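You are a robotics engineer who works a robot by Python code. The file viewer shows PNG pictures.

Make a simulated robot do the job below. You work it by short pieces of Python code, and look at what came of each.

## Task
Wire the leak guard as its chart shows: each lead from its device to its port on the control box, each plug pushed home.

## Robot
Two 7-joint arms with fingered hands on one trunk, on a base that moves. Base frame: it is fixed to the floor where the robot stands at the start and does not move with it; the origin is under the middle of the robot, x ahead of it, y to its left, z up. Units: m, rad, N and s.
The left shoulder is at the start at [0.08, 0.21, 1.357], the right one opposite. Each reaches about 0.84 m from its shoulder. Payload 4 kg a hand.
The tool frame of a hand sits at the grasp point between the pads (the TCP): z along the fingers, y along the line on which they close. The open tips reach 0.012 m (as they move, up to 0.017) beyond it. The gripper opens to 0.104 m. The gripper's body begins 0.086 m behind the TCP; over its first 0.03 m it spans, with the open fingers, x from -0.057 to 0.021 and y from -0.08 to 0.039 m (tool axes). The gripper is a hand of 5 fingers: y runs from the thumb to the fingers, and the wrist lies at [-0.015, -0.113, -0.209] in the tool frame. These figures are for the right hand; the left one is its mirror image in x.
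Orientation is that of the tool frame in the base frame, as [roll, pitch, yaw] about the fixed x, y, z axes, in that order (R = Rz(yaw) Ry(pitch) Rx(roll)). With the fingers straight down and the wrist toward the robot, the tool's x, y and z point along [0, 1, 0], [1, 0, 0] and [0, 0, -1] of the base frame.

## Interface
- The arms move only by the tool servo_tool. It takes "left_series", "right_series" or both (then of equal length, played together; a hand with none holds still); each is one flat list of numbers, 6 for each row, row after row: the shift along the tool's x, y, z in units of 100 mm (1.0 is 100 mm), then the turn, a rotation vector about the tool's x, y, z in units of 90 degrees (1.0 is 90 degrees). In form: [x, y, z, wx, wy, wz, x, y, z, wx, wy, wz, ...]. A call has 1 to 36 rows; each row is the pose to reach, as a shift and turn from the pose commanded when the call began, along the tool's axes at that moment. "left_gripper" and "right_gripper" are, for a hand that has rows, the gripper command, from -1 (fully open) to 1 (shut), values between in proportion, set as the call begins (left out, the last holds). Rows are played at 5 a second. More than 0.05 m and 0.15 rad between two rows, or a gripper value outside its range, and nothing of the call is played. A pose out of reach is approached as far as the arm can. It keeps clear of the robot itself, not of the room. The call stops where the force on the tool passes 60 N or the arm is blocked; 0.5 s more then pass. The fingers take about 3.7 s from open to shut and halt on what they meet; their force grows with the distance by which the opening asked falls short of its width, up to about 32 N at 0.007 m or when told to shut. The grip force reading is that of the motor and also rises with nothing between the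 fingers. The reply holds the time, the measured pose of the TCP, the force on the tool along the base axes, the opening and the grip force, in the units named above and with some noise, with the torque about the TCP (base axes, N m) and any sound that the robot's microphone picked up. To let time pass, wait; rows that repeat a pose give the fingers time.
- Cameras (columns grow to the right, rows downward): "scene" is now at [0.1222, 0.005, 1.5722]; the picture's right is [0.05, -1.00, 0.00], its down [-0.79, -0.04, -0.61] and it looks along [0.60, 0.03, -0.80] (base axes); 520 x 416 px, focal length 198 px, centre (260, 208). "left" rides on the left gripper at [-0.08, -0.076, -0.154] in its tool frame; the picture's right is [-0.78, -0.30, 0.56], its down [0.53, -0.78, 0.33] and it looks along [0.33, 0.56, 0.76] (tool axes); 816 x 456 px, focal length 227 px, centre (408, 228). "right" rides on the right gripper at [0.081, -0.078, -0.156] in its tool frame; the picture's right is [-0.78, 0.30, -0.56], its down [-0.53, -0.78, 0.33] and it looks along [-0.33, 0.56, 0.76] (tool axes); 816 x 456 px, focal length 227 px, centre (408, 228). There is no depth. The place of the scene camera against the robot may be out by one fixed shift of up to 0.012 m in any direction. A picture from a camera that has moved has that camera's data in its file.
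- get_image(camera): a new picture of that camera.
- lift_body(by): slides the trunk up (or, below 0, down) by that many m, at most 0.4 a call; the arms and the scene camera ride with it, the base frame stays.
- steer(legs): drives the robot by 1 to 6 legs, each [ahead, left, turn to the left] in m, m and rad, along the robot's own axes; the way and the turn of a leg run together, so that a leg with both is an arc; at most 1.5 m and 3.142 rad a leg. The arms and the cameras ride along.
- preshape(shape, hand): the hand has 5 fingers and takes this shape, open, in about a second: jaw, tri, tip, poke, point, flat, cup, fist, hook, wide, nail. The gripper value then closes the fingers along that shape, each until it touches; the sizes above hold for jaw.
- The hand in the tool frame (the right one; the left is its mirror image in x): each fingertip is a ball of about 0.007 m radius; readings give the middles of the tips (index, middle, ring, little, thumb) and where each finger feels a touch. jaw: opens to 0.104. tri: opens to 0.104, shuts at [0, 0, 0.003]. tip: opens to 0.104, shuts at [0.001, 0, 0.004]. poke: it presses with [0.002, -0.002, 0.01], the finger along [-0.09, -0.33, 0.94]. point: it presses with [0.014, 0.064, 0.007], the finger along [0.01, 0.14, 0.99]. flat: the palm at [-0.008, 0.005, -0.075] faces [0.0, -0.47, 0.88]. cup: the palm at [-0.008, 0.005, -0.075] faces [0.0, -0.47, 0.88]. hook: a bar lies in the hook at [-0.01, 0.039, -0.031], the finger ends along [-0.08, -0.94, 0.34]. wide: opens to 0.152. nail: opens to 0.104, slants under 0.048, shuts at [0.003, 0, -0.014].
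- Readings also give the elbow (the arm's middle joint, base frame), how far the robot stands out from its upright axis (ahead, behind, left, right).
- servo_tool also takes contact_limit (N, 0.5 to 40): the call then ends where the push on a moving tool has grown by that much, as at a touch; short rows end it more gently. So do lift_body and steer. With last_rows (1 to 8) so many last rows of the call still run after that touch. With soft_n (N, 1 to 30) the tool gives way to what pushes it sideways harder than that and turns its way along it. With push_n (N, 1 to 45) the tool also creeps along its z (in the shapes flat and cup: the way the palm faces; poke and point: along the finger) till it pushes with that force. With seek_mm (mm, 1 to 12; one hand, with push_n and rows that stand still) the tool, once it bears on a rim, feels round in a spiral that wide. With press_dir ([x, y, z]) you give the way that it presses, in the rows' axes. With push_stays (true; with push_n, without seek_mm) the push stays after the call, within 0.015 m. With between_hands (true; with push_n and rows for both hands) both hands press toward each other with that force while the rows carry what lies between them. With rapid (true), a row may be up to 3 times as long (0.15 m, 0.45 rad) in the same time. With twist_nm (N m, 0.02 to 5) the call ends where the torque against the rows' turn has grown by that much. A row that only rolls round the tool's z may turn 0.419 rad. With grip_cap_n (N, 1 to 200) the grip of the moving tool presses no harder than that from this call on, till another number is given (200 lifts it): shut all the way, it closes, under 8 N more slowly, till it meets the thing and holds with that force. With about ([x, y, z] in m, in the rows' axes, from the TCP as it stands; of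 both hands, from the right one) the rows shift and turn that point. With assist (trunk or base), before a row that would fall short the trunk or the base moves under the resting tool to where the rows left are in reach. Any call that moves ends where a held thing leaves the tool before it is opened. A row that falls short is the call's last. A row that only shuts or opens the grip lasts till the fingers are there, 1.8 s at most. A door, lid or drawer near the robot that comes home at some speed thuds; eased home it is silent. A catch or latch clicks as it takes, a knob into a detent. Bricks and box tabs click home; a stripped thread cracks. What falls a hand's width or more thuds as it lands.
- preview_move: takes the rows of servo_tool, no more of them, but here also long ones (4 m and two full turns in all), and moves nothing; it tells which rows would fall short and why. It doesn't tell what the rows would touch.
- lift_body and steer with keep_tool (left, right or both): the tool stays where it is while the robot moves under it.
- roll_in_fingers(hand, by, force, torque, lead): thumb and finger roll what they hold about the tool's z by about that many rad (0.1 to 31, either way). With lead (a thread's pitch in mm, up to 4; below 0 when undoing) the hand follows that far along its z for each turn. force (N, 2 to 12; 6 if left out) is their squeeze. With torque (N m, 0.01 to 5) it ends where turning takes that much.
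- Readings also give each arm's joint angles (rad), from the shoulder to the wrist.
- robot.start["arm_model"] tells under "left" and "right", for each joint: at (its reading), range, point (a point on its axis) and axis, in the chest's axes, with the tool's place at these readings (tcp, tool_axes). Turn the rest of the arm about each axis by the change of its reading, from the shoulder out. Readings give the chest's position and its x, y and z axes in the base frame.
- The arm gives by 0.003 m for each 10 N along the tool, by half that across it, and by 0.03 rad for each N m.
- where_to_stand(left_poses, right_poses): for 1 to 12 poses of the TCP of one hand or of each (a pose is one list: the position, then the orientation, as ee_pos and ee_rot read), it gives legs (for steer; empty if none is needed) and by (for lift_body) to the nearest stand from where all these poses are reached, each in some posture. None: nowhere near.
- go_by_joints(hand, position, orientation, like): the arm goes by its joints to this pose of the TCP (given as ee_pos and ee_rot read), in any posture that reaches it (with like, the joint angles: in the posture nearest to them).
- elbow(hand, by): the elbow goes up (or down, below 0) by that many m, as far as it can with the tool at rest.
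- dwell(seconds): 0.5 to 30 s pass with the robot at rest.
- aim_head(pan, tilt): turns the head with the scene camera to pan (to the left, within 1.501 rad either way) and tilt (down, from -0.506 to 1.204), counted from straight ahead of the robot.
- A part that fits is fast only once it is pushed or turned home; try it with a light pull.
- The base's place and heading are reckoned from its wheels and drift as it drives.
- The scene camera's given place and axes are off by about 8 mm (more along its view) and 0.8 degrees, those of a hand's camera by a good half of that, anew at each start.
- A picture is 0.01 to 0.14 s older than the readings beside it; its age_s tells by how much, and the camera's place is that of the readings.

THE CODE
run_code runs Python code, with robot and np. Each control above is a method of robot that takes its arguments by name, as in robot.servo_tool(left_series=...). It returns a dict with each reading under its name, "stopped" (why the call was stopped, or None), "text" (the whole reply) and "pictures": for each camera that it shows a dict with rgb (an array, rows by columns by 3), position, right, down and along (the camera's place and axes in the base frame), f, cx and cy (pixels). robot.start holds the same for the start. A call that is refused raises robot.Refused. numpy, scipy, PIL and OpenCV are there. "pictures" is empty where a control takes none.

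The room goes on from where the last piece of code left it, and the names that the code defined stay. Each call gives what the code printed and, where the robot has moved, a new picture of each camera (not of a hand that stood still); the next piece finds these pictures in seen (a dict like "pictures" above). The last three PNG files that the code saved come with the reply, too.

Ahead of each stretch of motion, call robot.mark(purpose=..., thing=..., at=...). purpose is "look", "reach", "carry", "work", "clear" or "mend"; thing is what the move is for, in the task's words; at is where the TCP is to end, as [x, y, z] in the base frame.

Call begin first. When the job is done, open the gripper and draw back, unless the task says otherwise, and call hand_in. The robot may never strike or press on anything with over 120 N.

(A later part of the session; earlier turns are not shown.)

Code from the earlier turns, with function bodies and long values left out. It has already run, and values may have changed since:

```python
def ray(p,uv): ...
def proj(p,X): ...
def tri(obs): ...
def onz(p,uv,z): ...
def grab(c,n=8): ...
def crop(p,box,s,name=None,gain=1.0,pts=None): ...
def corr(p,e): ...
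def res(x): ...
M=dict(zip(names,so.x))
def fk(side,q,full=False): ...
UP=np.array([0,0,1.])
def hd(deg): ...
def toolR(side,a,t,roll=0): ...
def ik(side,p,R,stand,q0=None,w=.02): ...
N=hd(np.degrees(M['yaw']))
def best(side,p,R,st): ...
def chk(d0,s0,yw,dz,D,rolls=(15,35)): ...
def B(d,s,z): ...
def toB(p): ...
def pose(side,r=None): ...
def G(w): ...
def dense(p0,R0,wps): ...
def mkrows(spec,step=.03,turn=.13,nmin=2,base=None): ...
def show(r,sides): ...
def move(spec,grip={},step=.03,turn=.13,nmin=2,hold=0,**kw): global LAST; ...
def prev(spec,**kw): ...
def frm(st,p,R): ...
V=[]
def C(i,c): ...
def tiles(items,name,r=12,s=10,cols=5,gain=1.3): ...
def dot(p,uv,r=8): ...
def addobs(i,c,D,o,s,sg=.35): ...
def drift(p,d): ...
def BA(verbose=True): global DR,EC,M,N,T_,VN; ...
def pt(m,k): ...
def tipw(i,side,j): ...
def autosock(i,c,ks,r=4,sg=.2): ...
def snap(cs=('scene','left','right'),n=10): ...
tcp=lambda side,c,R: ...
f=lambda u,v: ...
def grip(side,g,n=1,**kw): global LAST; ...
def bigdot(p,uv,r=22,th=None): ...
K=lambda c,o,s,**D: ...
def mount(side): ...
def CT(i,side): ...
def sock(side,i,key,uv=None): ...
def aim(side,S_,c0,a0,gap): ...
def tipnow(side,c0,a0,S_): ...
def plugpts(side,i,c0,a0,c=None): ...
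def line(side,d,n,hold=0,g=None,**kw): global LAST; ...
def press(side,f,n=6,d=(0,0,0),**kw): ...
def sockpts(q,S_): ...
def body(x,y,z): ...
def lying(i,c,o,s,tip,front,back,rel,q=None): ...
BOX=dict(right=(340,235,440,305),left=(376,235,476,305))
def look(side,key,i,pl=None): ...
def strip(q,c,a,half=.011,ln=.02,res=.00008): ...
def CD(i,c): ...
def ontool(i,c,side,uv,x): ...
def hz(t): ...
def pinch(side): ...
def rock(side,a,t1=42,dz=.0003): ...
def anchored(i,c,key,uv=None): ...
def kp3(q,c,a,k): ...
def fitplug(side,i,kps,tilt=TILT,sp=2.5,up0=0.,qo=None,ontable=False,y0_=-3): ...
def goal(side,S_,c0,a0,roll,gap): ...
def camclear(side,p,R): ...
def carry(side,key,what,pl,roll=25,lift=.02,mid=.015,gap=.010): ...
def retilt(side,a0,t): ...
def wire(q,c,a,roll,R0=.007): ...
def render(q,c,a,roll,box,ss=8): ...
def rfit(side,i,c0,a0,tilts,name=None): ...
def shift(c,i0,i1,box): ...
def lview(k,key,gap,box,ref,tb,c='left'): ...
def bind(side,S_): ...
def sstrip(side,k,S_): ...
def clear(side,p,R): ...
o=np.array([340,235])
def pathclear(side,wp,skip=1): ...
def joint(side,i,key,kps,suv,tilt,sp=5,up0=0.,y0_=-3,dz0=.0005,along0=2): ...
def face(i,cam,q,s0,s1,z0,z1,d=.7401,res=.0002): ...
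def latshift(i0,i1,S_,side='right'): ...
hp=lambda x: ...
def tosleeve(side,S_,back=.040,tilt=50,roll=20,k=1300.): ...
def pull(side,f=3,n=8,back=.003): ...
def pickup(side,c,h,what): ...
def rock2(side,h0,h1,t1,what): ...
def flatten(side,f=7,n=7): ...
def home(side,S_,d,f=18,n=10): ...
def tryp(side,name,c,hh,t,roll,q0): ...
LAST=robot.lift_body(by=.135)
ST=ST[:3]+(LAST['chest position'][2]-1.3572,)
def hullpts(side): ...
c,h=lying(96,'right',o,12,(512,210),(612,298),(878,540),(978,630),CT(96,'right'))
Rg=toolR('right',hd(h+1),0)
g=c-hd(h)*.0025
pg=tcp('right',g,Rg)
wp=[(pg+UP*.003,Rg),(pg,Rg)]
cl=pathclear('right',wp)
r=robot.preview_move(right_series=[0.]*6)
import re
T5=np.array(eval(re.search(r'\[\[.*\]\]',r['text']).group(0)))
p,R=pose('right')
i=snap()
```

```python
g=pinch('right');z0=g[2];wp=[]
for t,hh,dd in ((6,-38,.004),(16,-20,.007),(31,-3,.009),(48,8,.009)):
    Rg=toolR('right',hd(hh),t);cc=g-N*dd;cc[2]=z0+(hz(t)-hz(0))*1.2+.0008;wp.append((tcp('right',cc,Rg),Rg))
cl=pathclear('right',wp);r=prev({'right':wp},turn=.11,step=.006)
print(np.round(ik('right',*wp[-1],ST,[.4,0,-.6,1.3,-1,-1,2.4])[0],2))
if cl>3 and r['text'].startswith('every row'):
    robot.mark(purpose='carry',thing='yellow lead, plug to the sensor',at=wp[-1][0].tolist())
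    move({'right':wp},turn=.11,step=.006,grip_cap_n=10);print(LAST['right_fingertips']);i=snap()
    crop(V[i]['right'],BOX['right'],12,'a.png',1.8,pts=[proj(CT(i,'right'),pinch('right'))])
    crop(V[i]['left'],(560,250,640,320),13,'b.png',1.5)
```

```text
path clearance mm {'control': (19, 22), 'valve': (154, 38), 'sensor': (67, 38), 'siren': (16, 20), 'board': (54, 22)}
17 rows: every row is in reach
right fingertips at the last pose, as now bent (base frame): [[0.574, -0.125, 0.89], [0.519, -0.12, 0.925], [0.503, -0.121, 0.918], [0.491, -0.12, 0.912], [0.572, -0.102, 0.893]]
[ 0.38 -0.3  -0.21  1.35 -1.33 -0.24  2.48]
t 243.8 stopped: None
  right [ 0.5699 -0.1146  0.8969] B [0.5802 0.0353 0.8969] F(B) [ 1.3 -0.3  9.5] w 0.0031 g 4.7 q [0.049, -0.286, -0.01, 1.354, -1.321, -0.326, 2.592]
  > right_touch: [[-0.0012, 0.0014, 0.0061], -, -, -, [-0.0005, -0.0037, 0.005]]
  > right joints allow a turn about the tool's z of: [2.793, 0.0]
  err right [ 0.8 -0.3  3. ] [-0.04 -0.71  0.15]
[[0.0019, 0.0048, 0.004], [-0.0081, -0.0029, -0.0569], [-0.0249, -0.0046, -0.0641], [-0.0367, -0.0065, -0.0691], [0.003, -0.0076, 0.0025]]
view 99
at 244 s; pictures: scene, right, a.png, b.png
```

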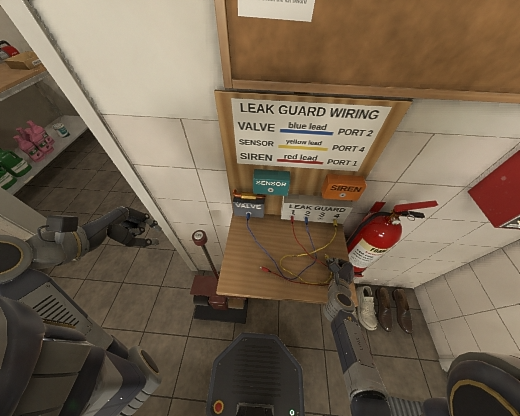

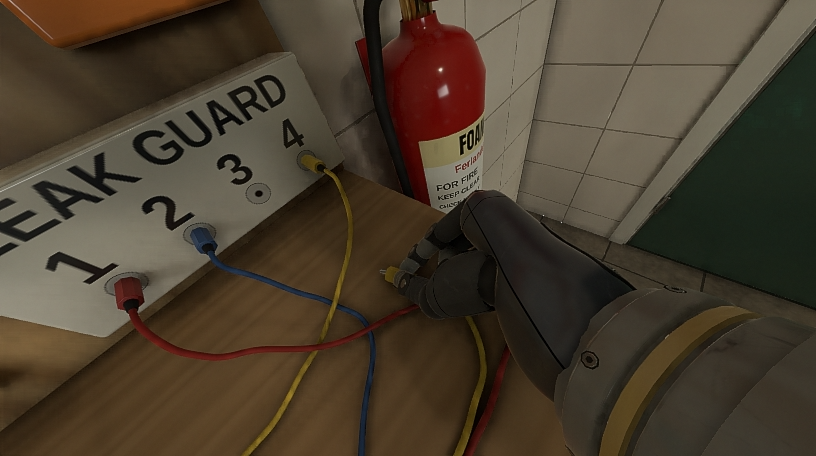

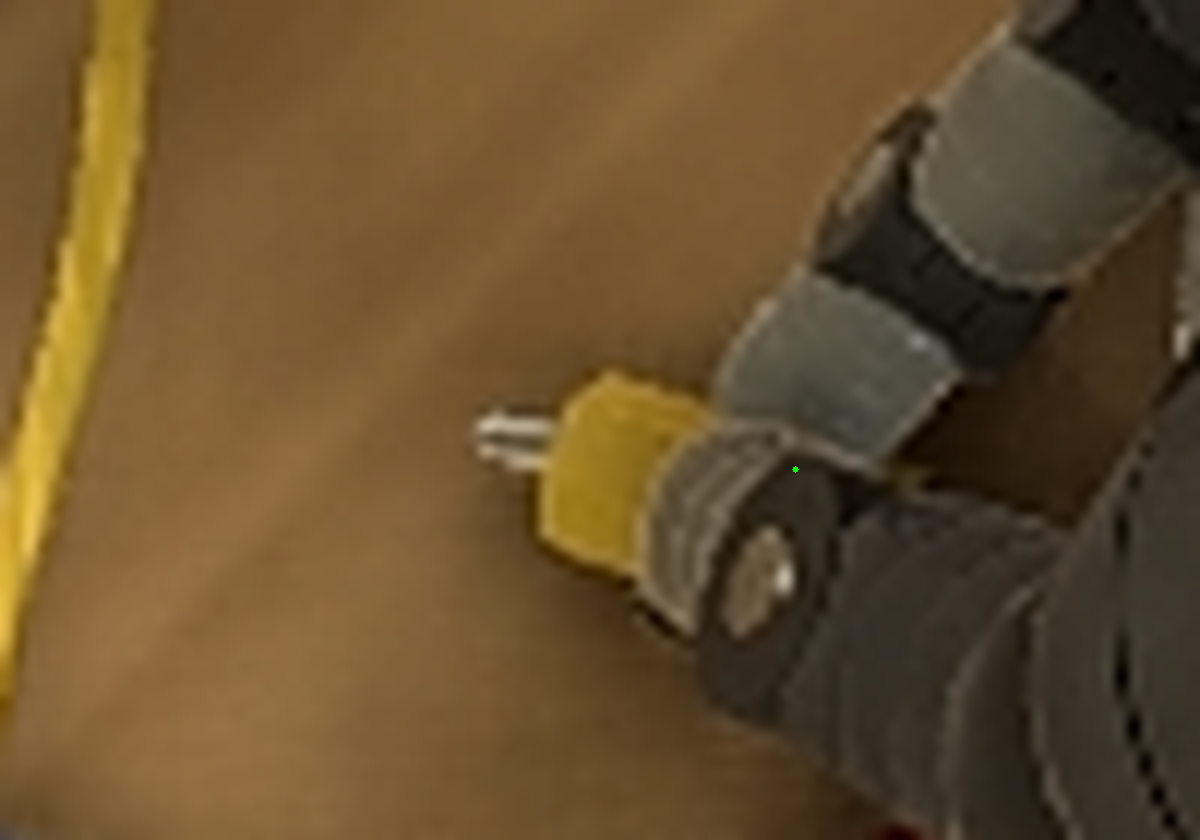

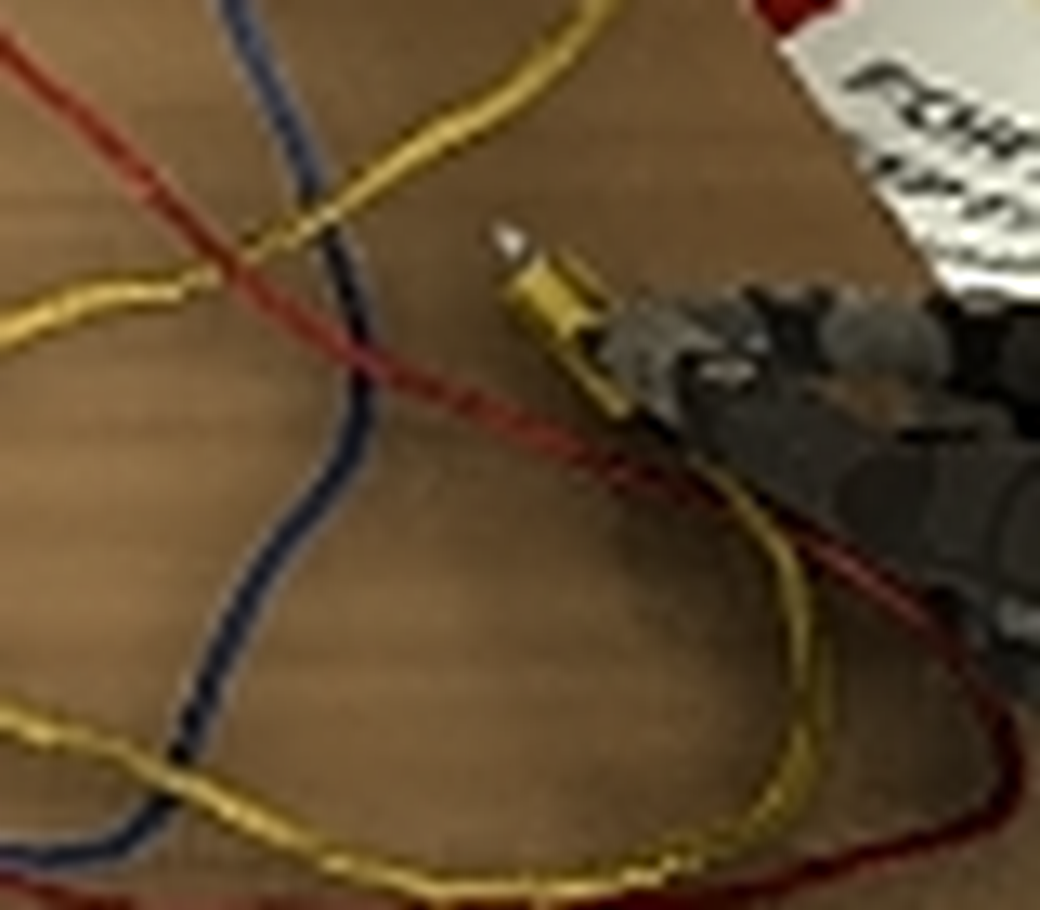

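```python
g=pinch('right');robot.mark(purpose='mend',thing='yellow lead, its free plug (slipped out of the pinch)',at=g.tolist())
line('right',UP*.003,1,g=G(.021))
g=pinch('right');wp=[]
for t,hh in ((30,2),(14,-5),(0,-10)):
    Rg=toolR('right',hd(hh),t);cc=g.copy();cc[2]=.8935;wp.append((tcp('right',cc,Rg),Rg))
cl=pathclear('right',wp);r=prev({'right':wp},turn=.13)
if cl>3 and r['text'].startswith('every row'):
    move({'right':wp},turn=.13)
i=snap();crop(V[i]['right'],BOX['right'],12,'a.png',1.8,pts=[proj(CT(i,'right'),pinch('right')-UP*.0055)])
```

```text
t 244.5 stopped: None
  right [ 0.5687 -0.1145  0.8959] B [0.5791 0.0351 0.8959] F(B) [ 0.1  0.9 -1.2] w 0.0179 g 0.1 q [0.047, -0.29, -0.012, 1.358, -1.302, -0.332, 2.573]
  > right joints allow a turn about the tool's z of: [2.793, 0.0]
  moment [ 0.0219 -0.0045  0.03  ]
path clearance mm {'control': (60, 21), 'valve': (171, 22), 'sensor': (101, 22), 'siren': (63, 20), 'board': (97, 20)}
9 rows: every row is in reach
right fingertips at the last pose, as now bent (base frame): [[0.568, -0.132, 0.892], [0.563, -0.11, 0.945], [0.548, -0.104, 0.952], [0.536, -0.101, 0.958], [0.575, -0.095, 0.894]]
t 247.1 stopped: None
  right [ 0.5724 -0.1133  0.8967] B [0.5823 0.0372 0.8967] F(B) [-0.1  0.5  0.1] w 0.021 g 0.0 q [-0.063, 0.232, -0.161, 1.176, -0.602, -1.525, 1.794]
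  > right joints allow a turn about the tool's z of: [1.571, -4.363]
  err right [ 1.7  0.8 -0.3] [-0.08 -0.28  0.09]
view 100
at 247 s; pictures: scene, right, a.png
```

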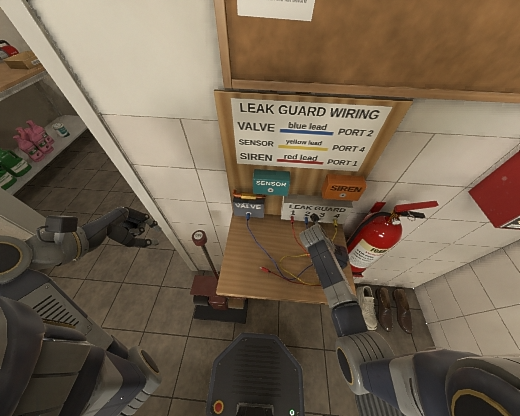

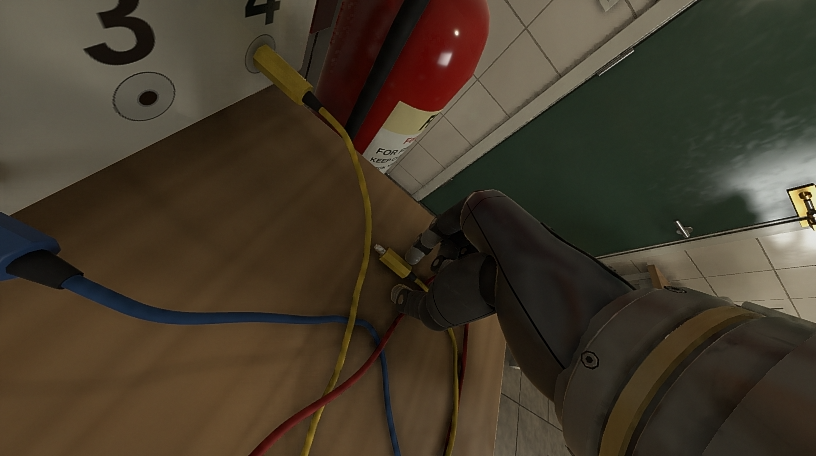

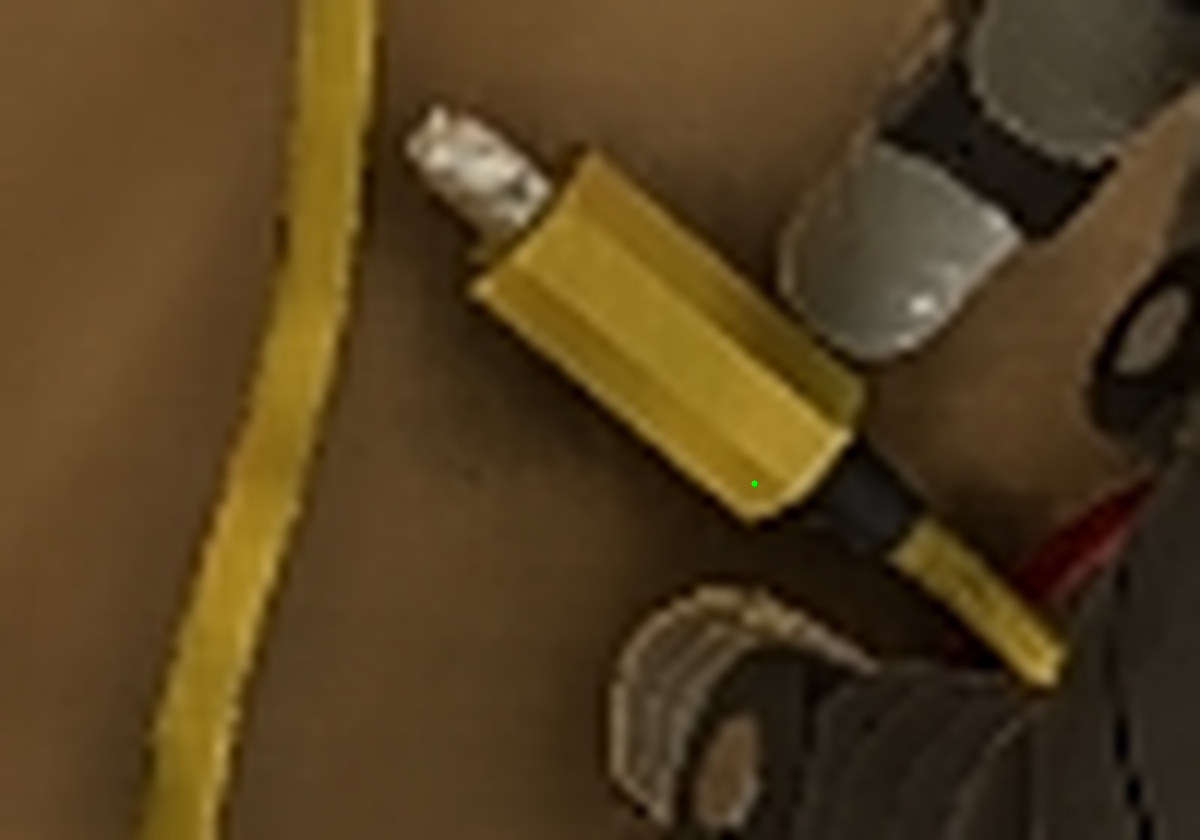

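```python
q=CT(100,'right');c,h=lying(100,'right',o,12,(420,128),(535,222),(802,465),(908,545),q)
def facets(q,c,h,edges,o=o,s=12):
    a=hd(h);yv=np.cross(-UP,a);cam=np.array(q['position'])-c;va=np.degrees(np.arctan2(-cam@yv,cam[2]))
    e=np.array(edges,float);u=e[-1]-e[0];d=proj(q,c+a*.01)-proj(q,c);n=np.array([-d[1],d[0]]);l=(e-e[0])@n/(u@n)*2-1
    best=min((np.sum((lambda v:((v[(np.abs(v[:,None]-l[None,1:-1])).argmin(0)]-l[1:-1])**2))((lambda w:w/np.abs(w).max())(np.sin(np.radians(va-(r+22.5+45*np.arange(8))))))),r) for r in np.arange(-22,23))
    R_=[]
    for r in np.arange(-22,23):
        an=np.radians(va-(r+22.5+45*np.arange(8)));w=np.sin(an);v=(w/np.abs(w).max())[np.cos(an)>0];R_.append((np.sum(np.abs(v[:,None]-l[None,1:-1]).min(0)**2),r))
    print('view',round(va),'ridges',np.round(l,2),'roll',min(R_))
facets(q,c,h,[(475,290),(515,255),(565,205),(592,150)])
Rg=toolR('right',hd(h),0,6);g=c-hd(h)*.0025;g[2]=.890;pg=tcp('right',g,Rg);wp=[(pg+UP*.002,Rg),(pg,Rg)]
print(np.round(ik('right',tcp('right',g,toolR('right',hd(h),45)),toolR('right',hd(h),45),ST,[0,-.1,-.1,1.3,-1,-1,2.4])[0],2))
if pathclear('right',wp)>3:
    move({'right':wp},step=.005,turn=.09)
    grip('right',1,2,grip_cap_n=5);i=snap();crop(V[i]['right'],BOX['right'],12,'a.png',1.8)
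    g=pinch('right');R0=toolR('right',hd(h),0);g[2]-=.0015
    move({'right':[(tcp('right',g,R0),R0)]},turn=.05,hold=3,push_n=7);print(LAST['right_fingertips'])
    i=snap();crop(V[i]['right'],BOX['right'],12,'b.png',1.8,pts=[proj(CT(i,'right'),pinch('right'))])
```

```text
right centre [0.5934 0.034  0.8883] heading -20.1 scale 1.008
view 29 ridges [-1.   -0.42  0.35  1.  ] roll (np.float64(0.0009171327893782489), np.int64(-13))
[-0.09 -0.07 -0.21  1.21 -1.11 -1.08  2.8 ]
path clearance mm {'control': (41, 21), 'valve': (171, 22), 'sensor': (100, 22), 'siren': (28, 20), 'board': (74, 20)}
t 248.0 stopped: None
  right [ 0.5777 -0.1227  0.8942] B [0.5899 0.0295 0.8942] F(B) [-1.1 -0.8  2.8] w 0.021 g 0.0 q [-0.037, 0.311, -0.094, 1.108, -0.494, -1.559, 1.852]
  > right_touch: [[0.0021, 0.0195, 0.0127], -, -, -, -]
  > right joints allow a turn about the tool's z of: [1.571, -4.363]
  err right [-1.5 -2.4  0.9] [0.12 0.02 0.11]
t 249.5 stopped: None
  right [ 0.5781 -0.1224  0.8939] B [0.5902 0.0299 0.8939] F(B) [ 0.1 -0.7  2.3] w 0.0079 g 4.8 q [-0.038, 0.311, -0.094, 1.107, -0.494, -1.557, 1.852]
  > left_mean force: [0.19, 0.01, -0.09]
  > right_mean force: [-0.53, -0.78, 2.72]
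  > right_touch: [[0.0017, 0.0085, 0.0061], -, -, -, [0.0, -0.0052, 0.0053]]
  > right joints allow a turn about the tool's z of: [1.571, -4.363]
[[0.0011, 0.0113, 0.0037], [-0.0078, -0.0024, -0.0532], [-0.025, -0.0074, -0.0595], [-0.0354, -0.0079, -0.0655], [0.0003, -0.0121, 0.0032]]
view 101
t 250.9 stopped: None
  right [ 0.5788 -0.1207  0.8923] B [0.5904 0.0317 0.8923] F(B) [-0.4  0.2  7.6] w 0.0079 g 5.1 q [-0.079, 0.34, -0.126, 1.03, -0.565, -1.588, 1.939]
  > left_mean force: [-0.05, -0.08, 0.03]
  > right_mean force: [0.13, 0.6, 6.65]
  > right_touch: [[0.0017, 0.0066, 0.0053], -, -, -, [-0.0004, -0.0062, 0.0045]]
  > right joints allow a turn about the tool's z of: [1.396, -4.538]
  err right [ 0.6  1.4 -0.3] [-0.12  0.1  -0.17]
[[0.0011, 0.0113, 0.0037], [-0.0078, -0.0028, -0.0557], [-0.0253, -0.0052, -0.0633], [-0.0374, -0.0065, -0.0689], [0.0003, -0.0121, 0.0032]]
view 102
at 251 s; pictures: scene, right, a.png, b.png
```

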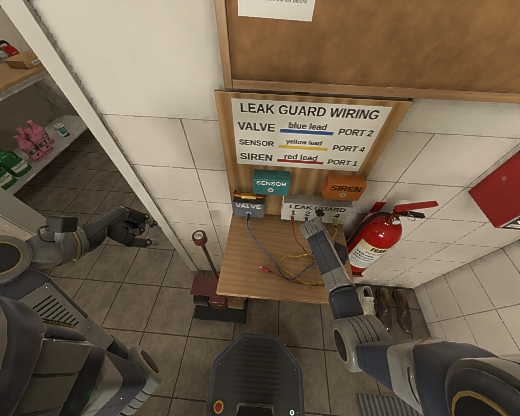

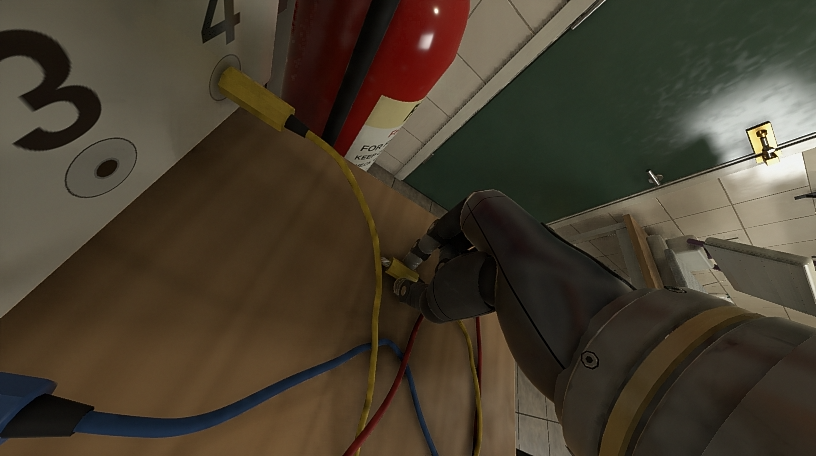

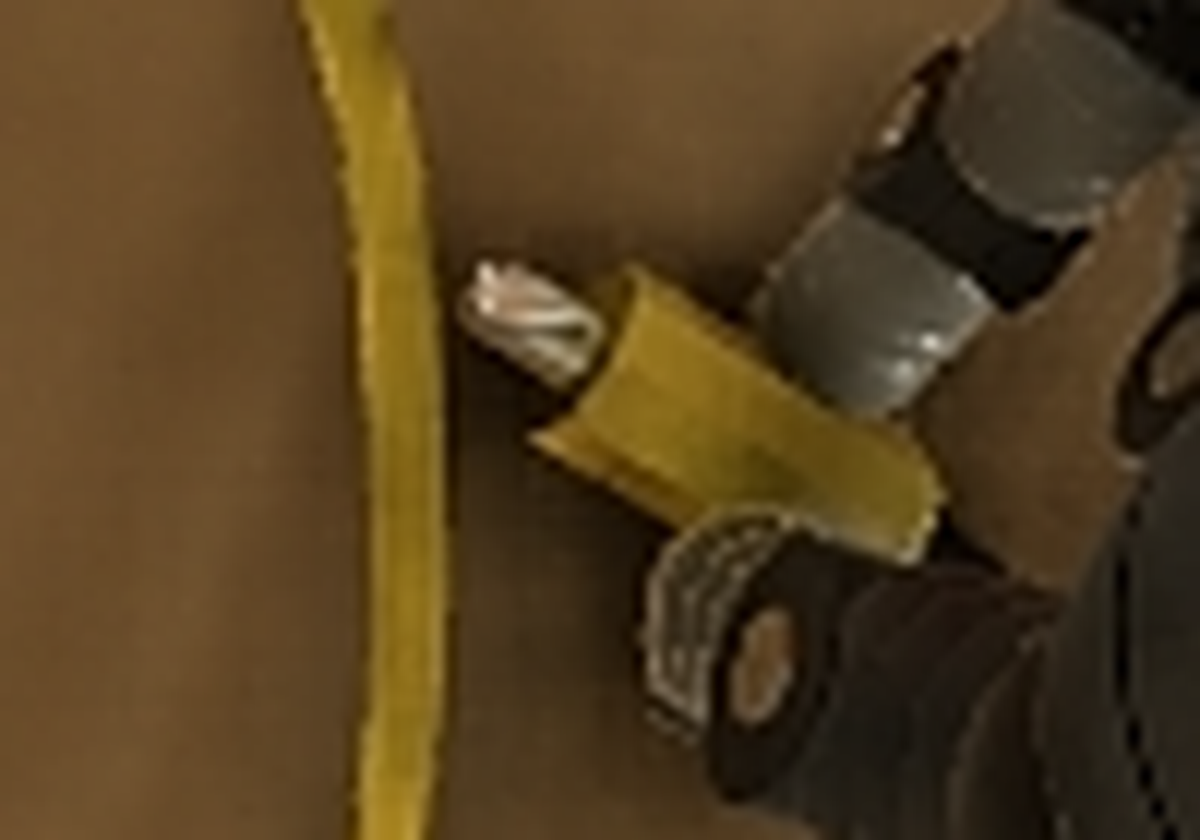

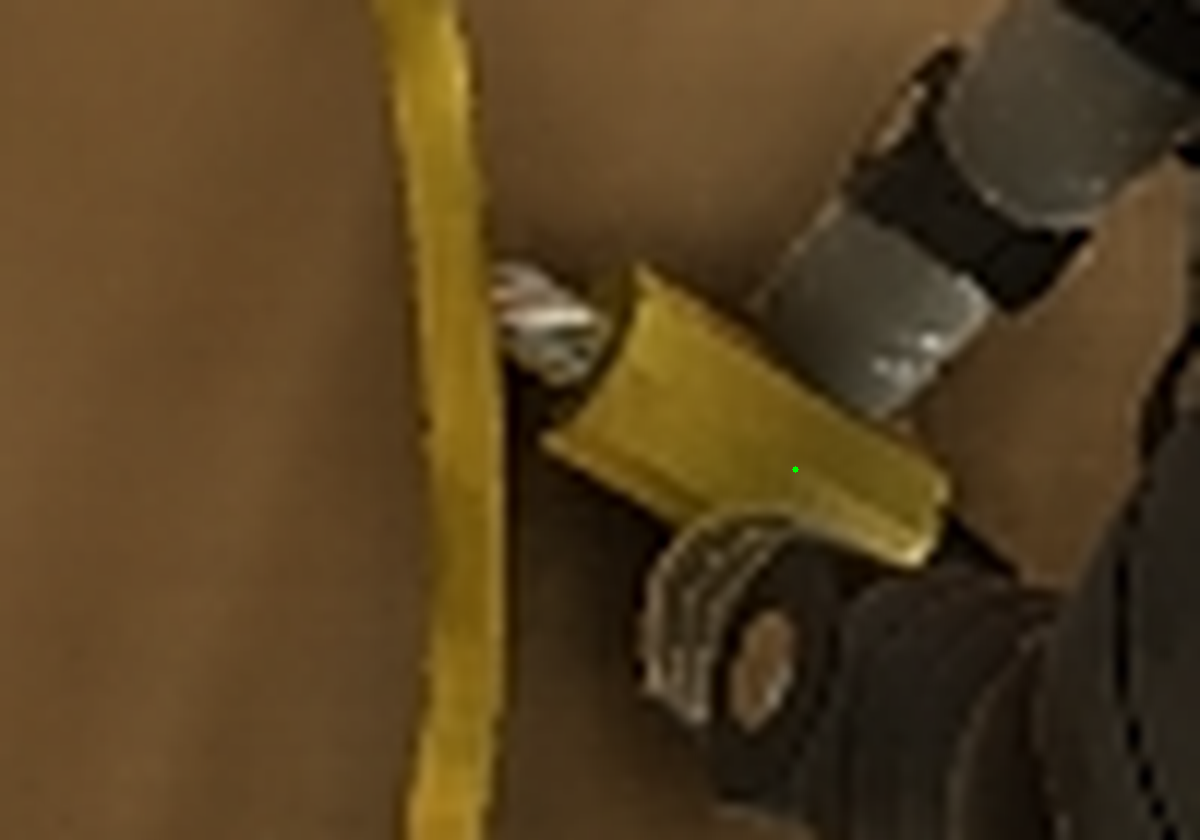

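```python
grip('right',1,3,grip_cap_n=13,push_n=4)
ft=np.array(LAST['right_fingertips'])
if abs(ft[0,0]-ft[4,0])<.004 and ft[0,1]-ft[4,1]>.0215:
    i=rock2('right',h,h+2,45,'yellow lead, plug to the sensor')
    crop(V[i]['left'],(560,250,640,320),13,'b.png',1.5)
```

```text
t 251.7 stopped: None
  right [ 0.579  -0.1207  0.8927] B [0.5906 0.0317 0.8927] F(B) [-0.6  0.   3.9] w 0.0078 g 13.0 q [-0.079, 0.342, -0.126, 1.031, -0.565, -1.592, 1.936]
  > left_mean force: [-0.08, 0.12, -0.26]
  > right_mean force: [-0.21, 0.92, 5.1]
  > right_touch: [[0.0009, 0.0069, 0.0048], -, -, -, [0.0, -0.0063, 0.0043]]
  > right joints allow a turn about the tool's z of: [1.396, -4.538]
[[0.0011, 0.0113, 0.0037], [-0.0082, -0.002, -0.0581], [-0.0245, -0.0061, -0.0657], [-0.0368, -0.0054, -0.0699], [0.0007, -0.0112, 0.0028]]
path clearance mm {'control': (42, 21), 'valve': (181, 22), 'sensor': (101, 22), 'siren': (34, 20), 'board': (77, 20)}
9 rows: every row is in reach
right fingertips at the last pose, as now bent (base frame): [[0.576, -0.132, 0.89], [0.532, -0.104, 0.927], [0.517, -0.096, 0.92], [0.506, -0.092, 0.915], [0.582, -0.111, 0.89]]
t 254.0 stopped: None
  right [ 0.5759 -0.1202  0.8944] B [0.5875 0.0314 0.8944] F(B) [-1.2  0.3  6.9] w 0.0067 g 7.6 q [-0.11, -0.093, -0.18, 1.237, -1.126, -1.038, 2.787]
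  > right_touch: [[0.0001, 0.0047, 0.0057], -, -, -, [-0.0002, -0.0054, 0.0053]]
  > right joints allow a turn about the tool's z of: [1.222, -3.142]
  err right [-0.8 -0.3  1.1] [-0.18 -0.46 -0.19]
[[0.0024, 0.0092, 0.0042], [-0.0078, -0.0032, -0.0565], [-0.0253, -0.0053, -0.0638], [-0.0372, -0.0059, -0.0688], [0.003, -0.0109, 0.0022]]
view 103
at 254 s; pictures: scene, right, a.png, b.png
```

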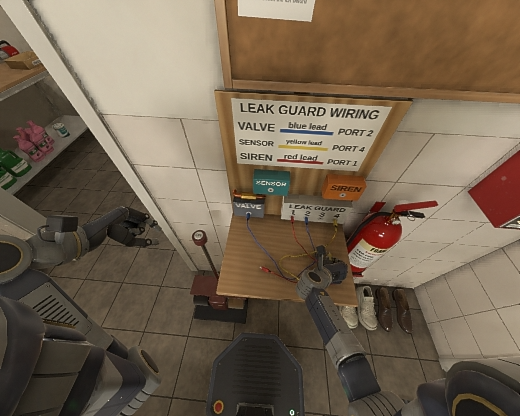

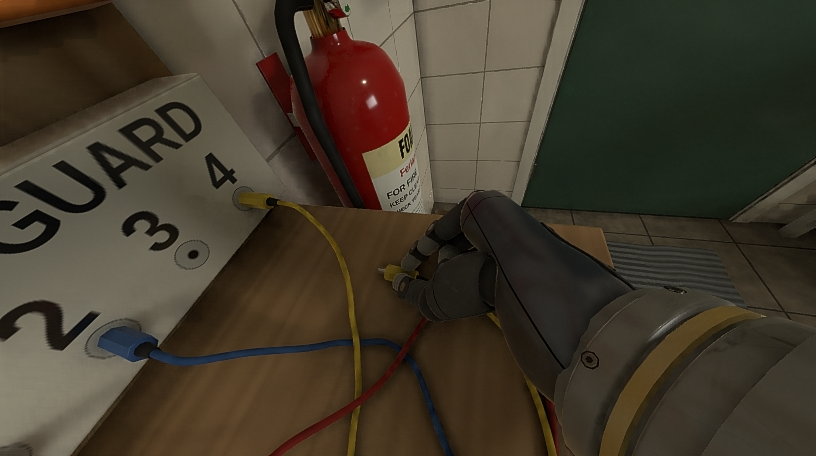

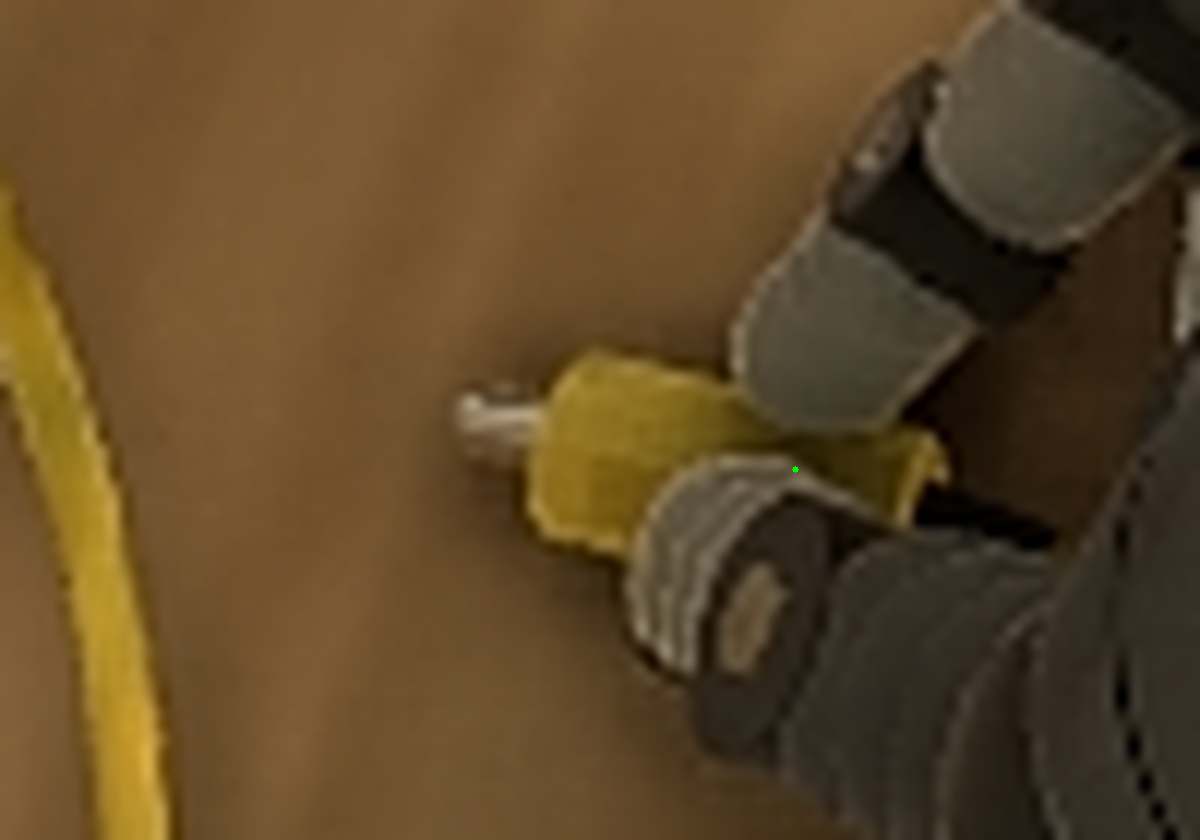

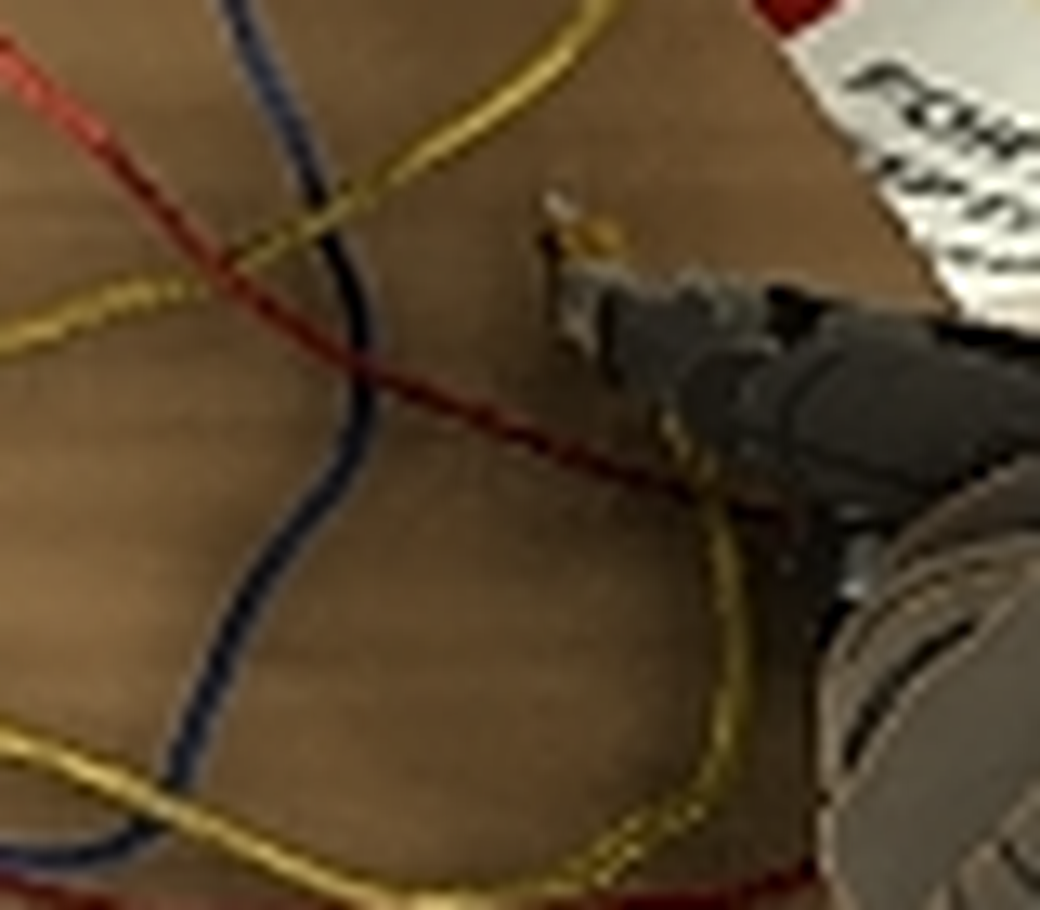

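```python
g=pinch('right');robot.mark(purpose='mend',thing='yellow lead, its free plug (slipped down in the pinch)',at=g.tolist())
wp=[]
for t in (44,30,14,0):
    Rg=toolR('right',hd(-18),t);cc=g-hd(-18)*.001*(t<40);cc[2]=g[2]+.002;wp.append((tcp('right',cc,Rg),Rg))
line('right',UP*.001,1,g=G(.019))
move({'right':wp[1:]},turn=.13)
i=snap();crop(V[i]['right'],BOX['right'],12,'a.png',1.8,pts=[proj(CT(i,'right'),np.r_[pinch('right')[:2],.8883])])
```

```text
t 255.7 stopped: None
  right [ 0.5757 -0.1213  0.8921] B [0.5876 0.0303 0.8921] F(B) [-0.3  0.5 -0.8] w 0.0218 g 0.1 q [-0.11, -0.094, -0.18, 1.236, -1.126, -1.035, 2.787]
  > right joints allow a turn about the tool's z of: [1.222, -1.396]
  moment [-0.0168 -0.0148  0.03  ]
t 257.9 stopped: None
  right [ 0.578  -0.12    0.8971] B [0.5894 0.0322 0.8971] F(B) [-0.4 -0.  -0.4] w 0.0193 g 0.2 q [-0.079, 0.318, -0.133, 1.077, -0.576, -1.593, 1.895]
  > right joints allow a turn about the tool's z of: [1.396, -4.538]
  err right [ 0.7  0.7 -0.3] [-0.04  0.37  0.01]
view 104
at 258 s; pictures: scene, right, a.png
```

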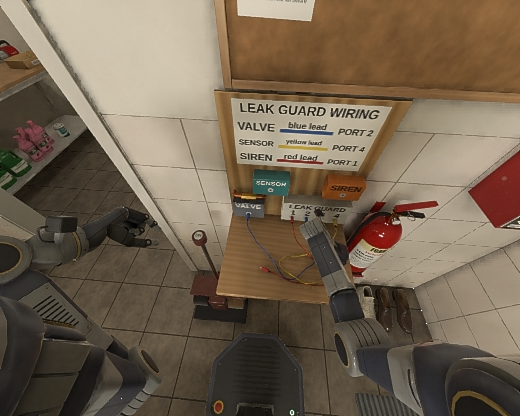

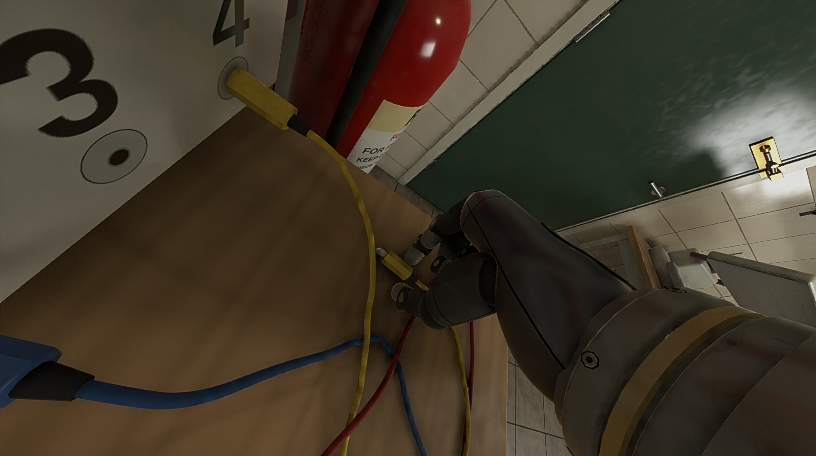

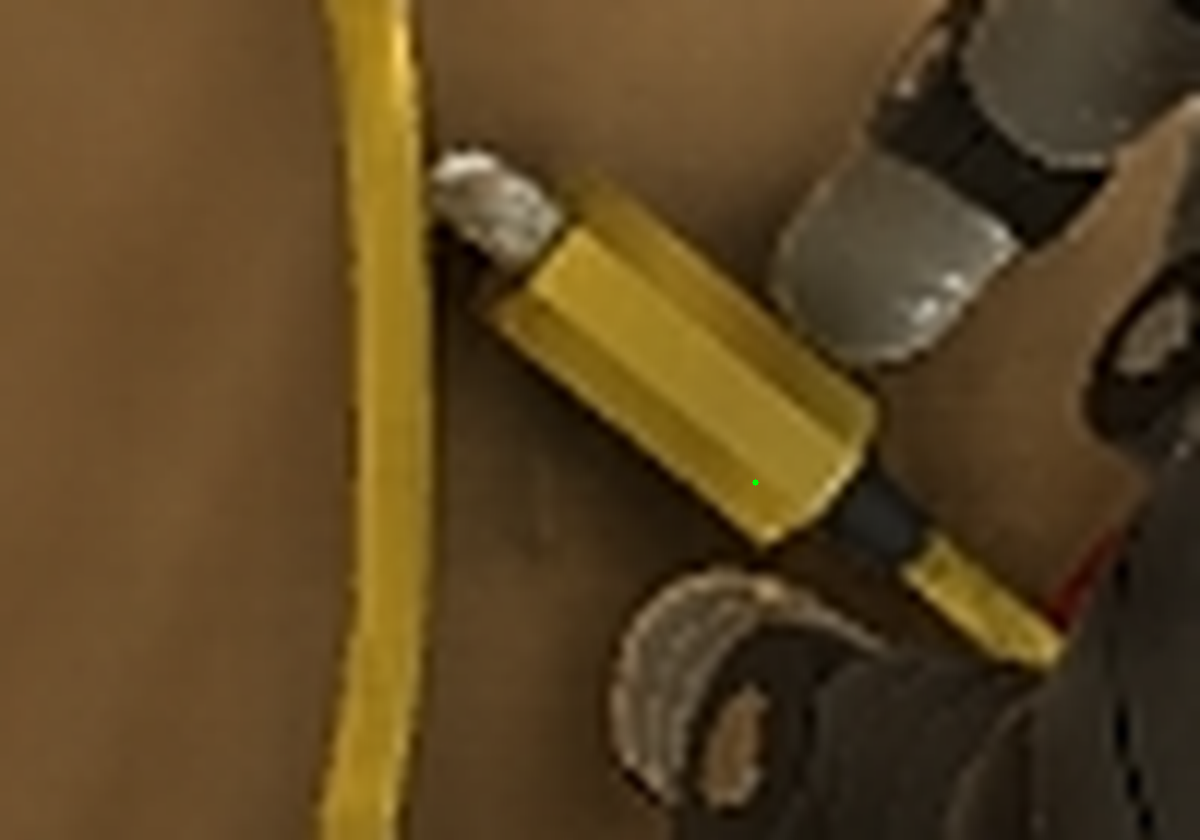

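```python
q=CT(104,'right');c,h=lying(104,'right',o,12,(442,160),(550,250),(818,487),(925,565),q)
def pinchrear(side,c,h,back=.0065,cap=13):
    Rg=toolR(side,hd(h),0);g=c-hd(h)*back;g[2]=.8875;pg=tcp(side,g,Rg);p=pose(side)[0]
    move({side:[(pg+UP*(p[2]-pg[2])*.5,Rg),(pg,Rg)]},step=.007,turn=.09)
    grip(side,1,2,grip_cap_n=5,push_n=3);grip(side,1,2,grip_cap_n=cap,push_n=3)
    ft=np.array(LAST[side+'_fingertips']);return abs(ft[0,0]-ft[4,0])<.004 and ft[0,1]-ft[4,1]>.0212
def airtilt(side,h0,h1,t=20):
    g=pinch(side);wp=[]
    for u,dz in ((.05,.005),(.5,.006),(1,.0045)):
        Rg=toolR(side,hd(h0+(h1-h0)*u),t*u);wp.append((tcp(side,g+UP*dz,Rg),Rg))
    move({side:wp},step=.005,turn=.11);print(LAST[side+'_fingertips'])
robot.mark(purpose='reach',thing='yellow lead, its free plug',at=c.tolist())
ok=pinchrear('right',c,h);i=snap();crop(V[i]['right'],BOX['right'],12,'a.png',1.8,pts=[proj(CT(i,'right'),pinch('right'))])
if ok:
    robot.mark(purpose='carry',thing='yellow lead, plug to the sensor',at=(pt(M,'sensor')-N*.04).tolist())
    airtilt('right',h,-8);i=snap();crop(V[i]['right'],BOX['right'],12,'b.png',1.8,pts=[proj(CT(i,'right'),pinch('right'))])
```

```text
right centre [0.5977 0.0284 0.8883] heading -27.2 scale 1.003
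t 259.0 stopped: None
  right [ 0.5775 -0.1233  0.8928] B [0.5898 0.0288 0.8928] F(B) [-0.6 -1.   0.6] w 0.0193 g 0.0 q [-0.091, 0.387, -0.094, 0.969, -0.55, -1.635, 2.032]
  > right_touch: [-, -, -, -, [0.0038, -0.021, 0.0124]]
  > right joints allow a turn about the tool's z of: [1.222, -4.712]
  err right [-1.   1.   1.8] [-0.18  0.22 -0.09]
t 260.5 stopped: None
  right [ 0.5779 -0.123   0.8928] B [0.5901 0.0292 0.8928] F(B) [ 0.1 -0.3  2.4] w 0.0084 g 4.7 q [-0.091, 0.387, -0.096, 0.967, -0.552, -1.634, 2.033]
  > left_mean force: [0.2, 0.18, -0.04]
  > right_mean force: [0.34, 0.0, 2.69]
  > right_touch: [[0.0014, 0.0087, 0.0059], -, -, -, [0.0007, -0.0067, 0.0046]]
  > right joints allow a turn about the tool's z of: [1.222, -4.712]
[[0.0009, 0.0115, 0.0046], [-0.008, -0.0034, -0.0535], [-0.0252, -0.0077, -0.061], [-0.036, -0.0074, -0.0671], [-0.0005, -0.0134, 0.0032]]
t 261.3 stopped: None
  right [ 0.5777 -0.123   0.8926] B [0.5899 0.0292 0.8926] F(B) [0.  0.6 3.9] w 0.0085 g 13.0 q [-0.091, 0.387, -0.096, 0.965, -0.552, -1.632, 2.033]
  > left_mean force: [-0.25, -0.06, 0.15]
  > right_mean force: [0.24, 0.15, 3.09]
  > right_touch: [[0.0009, 0.0082, 0.0049], -, -, -, [0.0004, -0.0066, 0.0041]]
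  > right joints allow a turn about the tool's z of: [1.222, -4.712]
[[0.0009, 0.0115, 0.0046], [-0.008, -0.0021, -0.0573], [-0.0252, -0.0053, -0.0644], [-0.0368, -0.005, -0.0697], [0.0003, -0.0125, 0.0034]]
view 105
t 264.0 stopped: None
  right [ 0.577  -0.1231  0.8956] B [0.5893 0.0289 0.8956] F(B) [-0.4 -0.   0.2] w 0.0083 g 13.1 q [-0.037, 0.016, -0.134, 1.339, -0.728, -1.175, 1.997]
  > right_touch: [[0.001, 0.0081, 0.0045], -, -, -, [-0.0002, -0.007, 0.0041]]
  > right joints allow a turn about the tool's z of: [3.316, -2.269]
  err right [-0.  -0.1 -1.3] [ 0.45 -0.12  0.03]
[[0.0009, 0.0115, 0.0046], [-0.008, -0.0021, -0.0573], [-0.0252, -0.0053, -0.0644], [-0.0368, -0.005, -0.0697], [0.0002, -0.0104, 0.0033]]
view 106
at 264 s; pictures: scene, right, a.png, b.png
```

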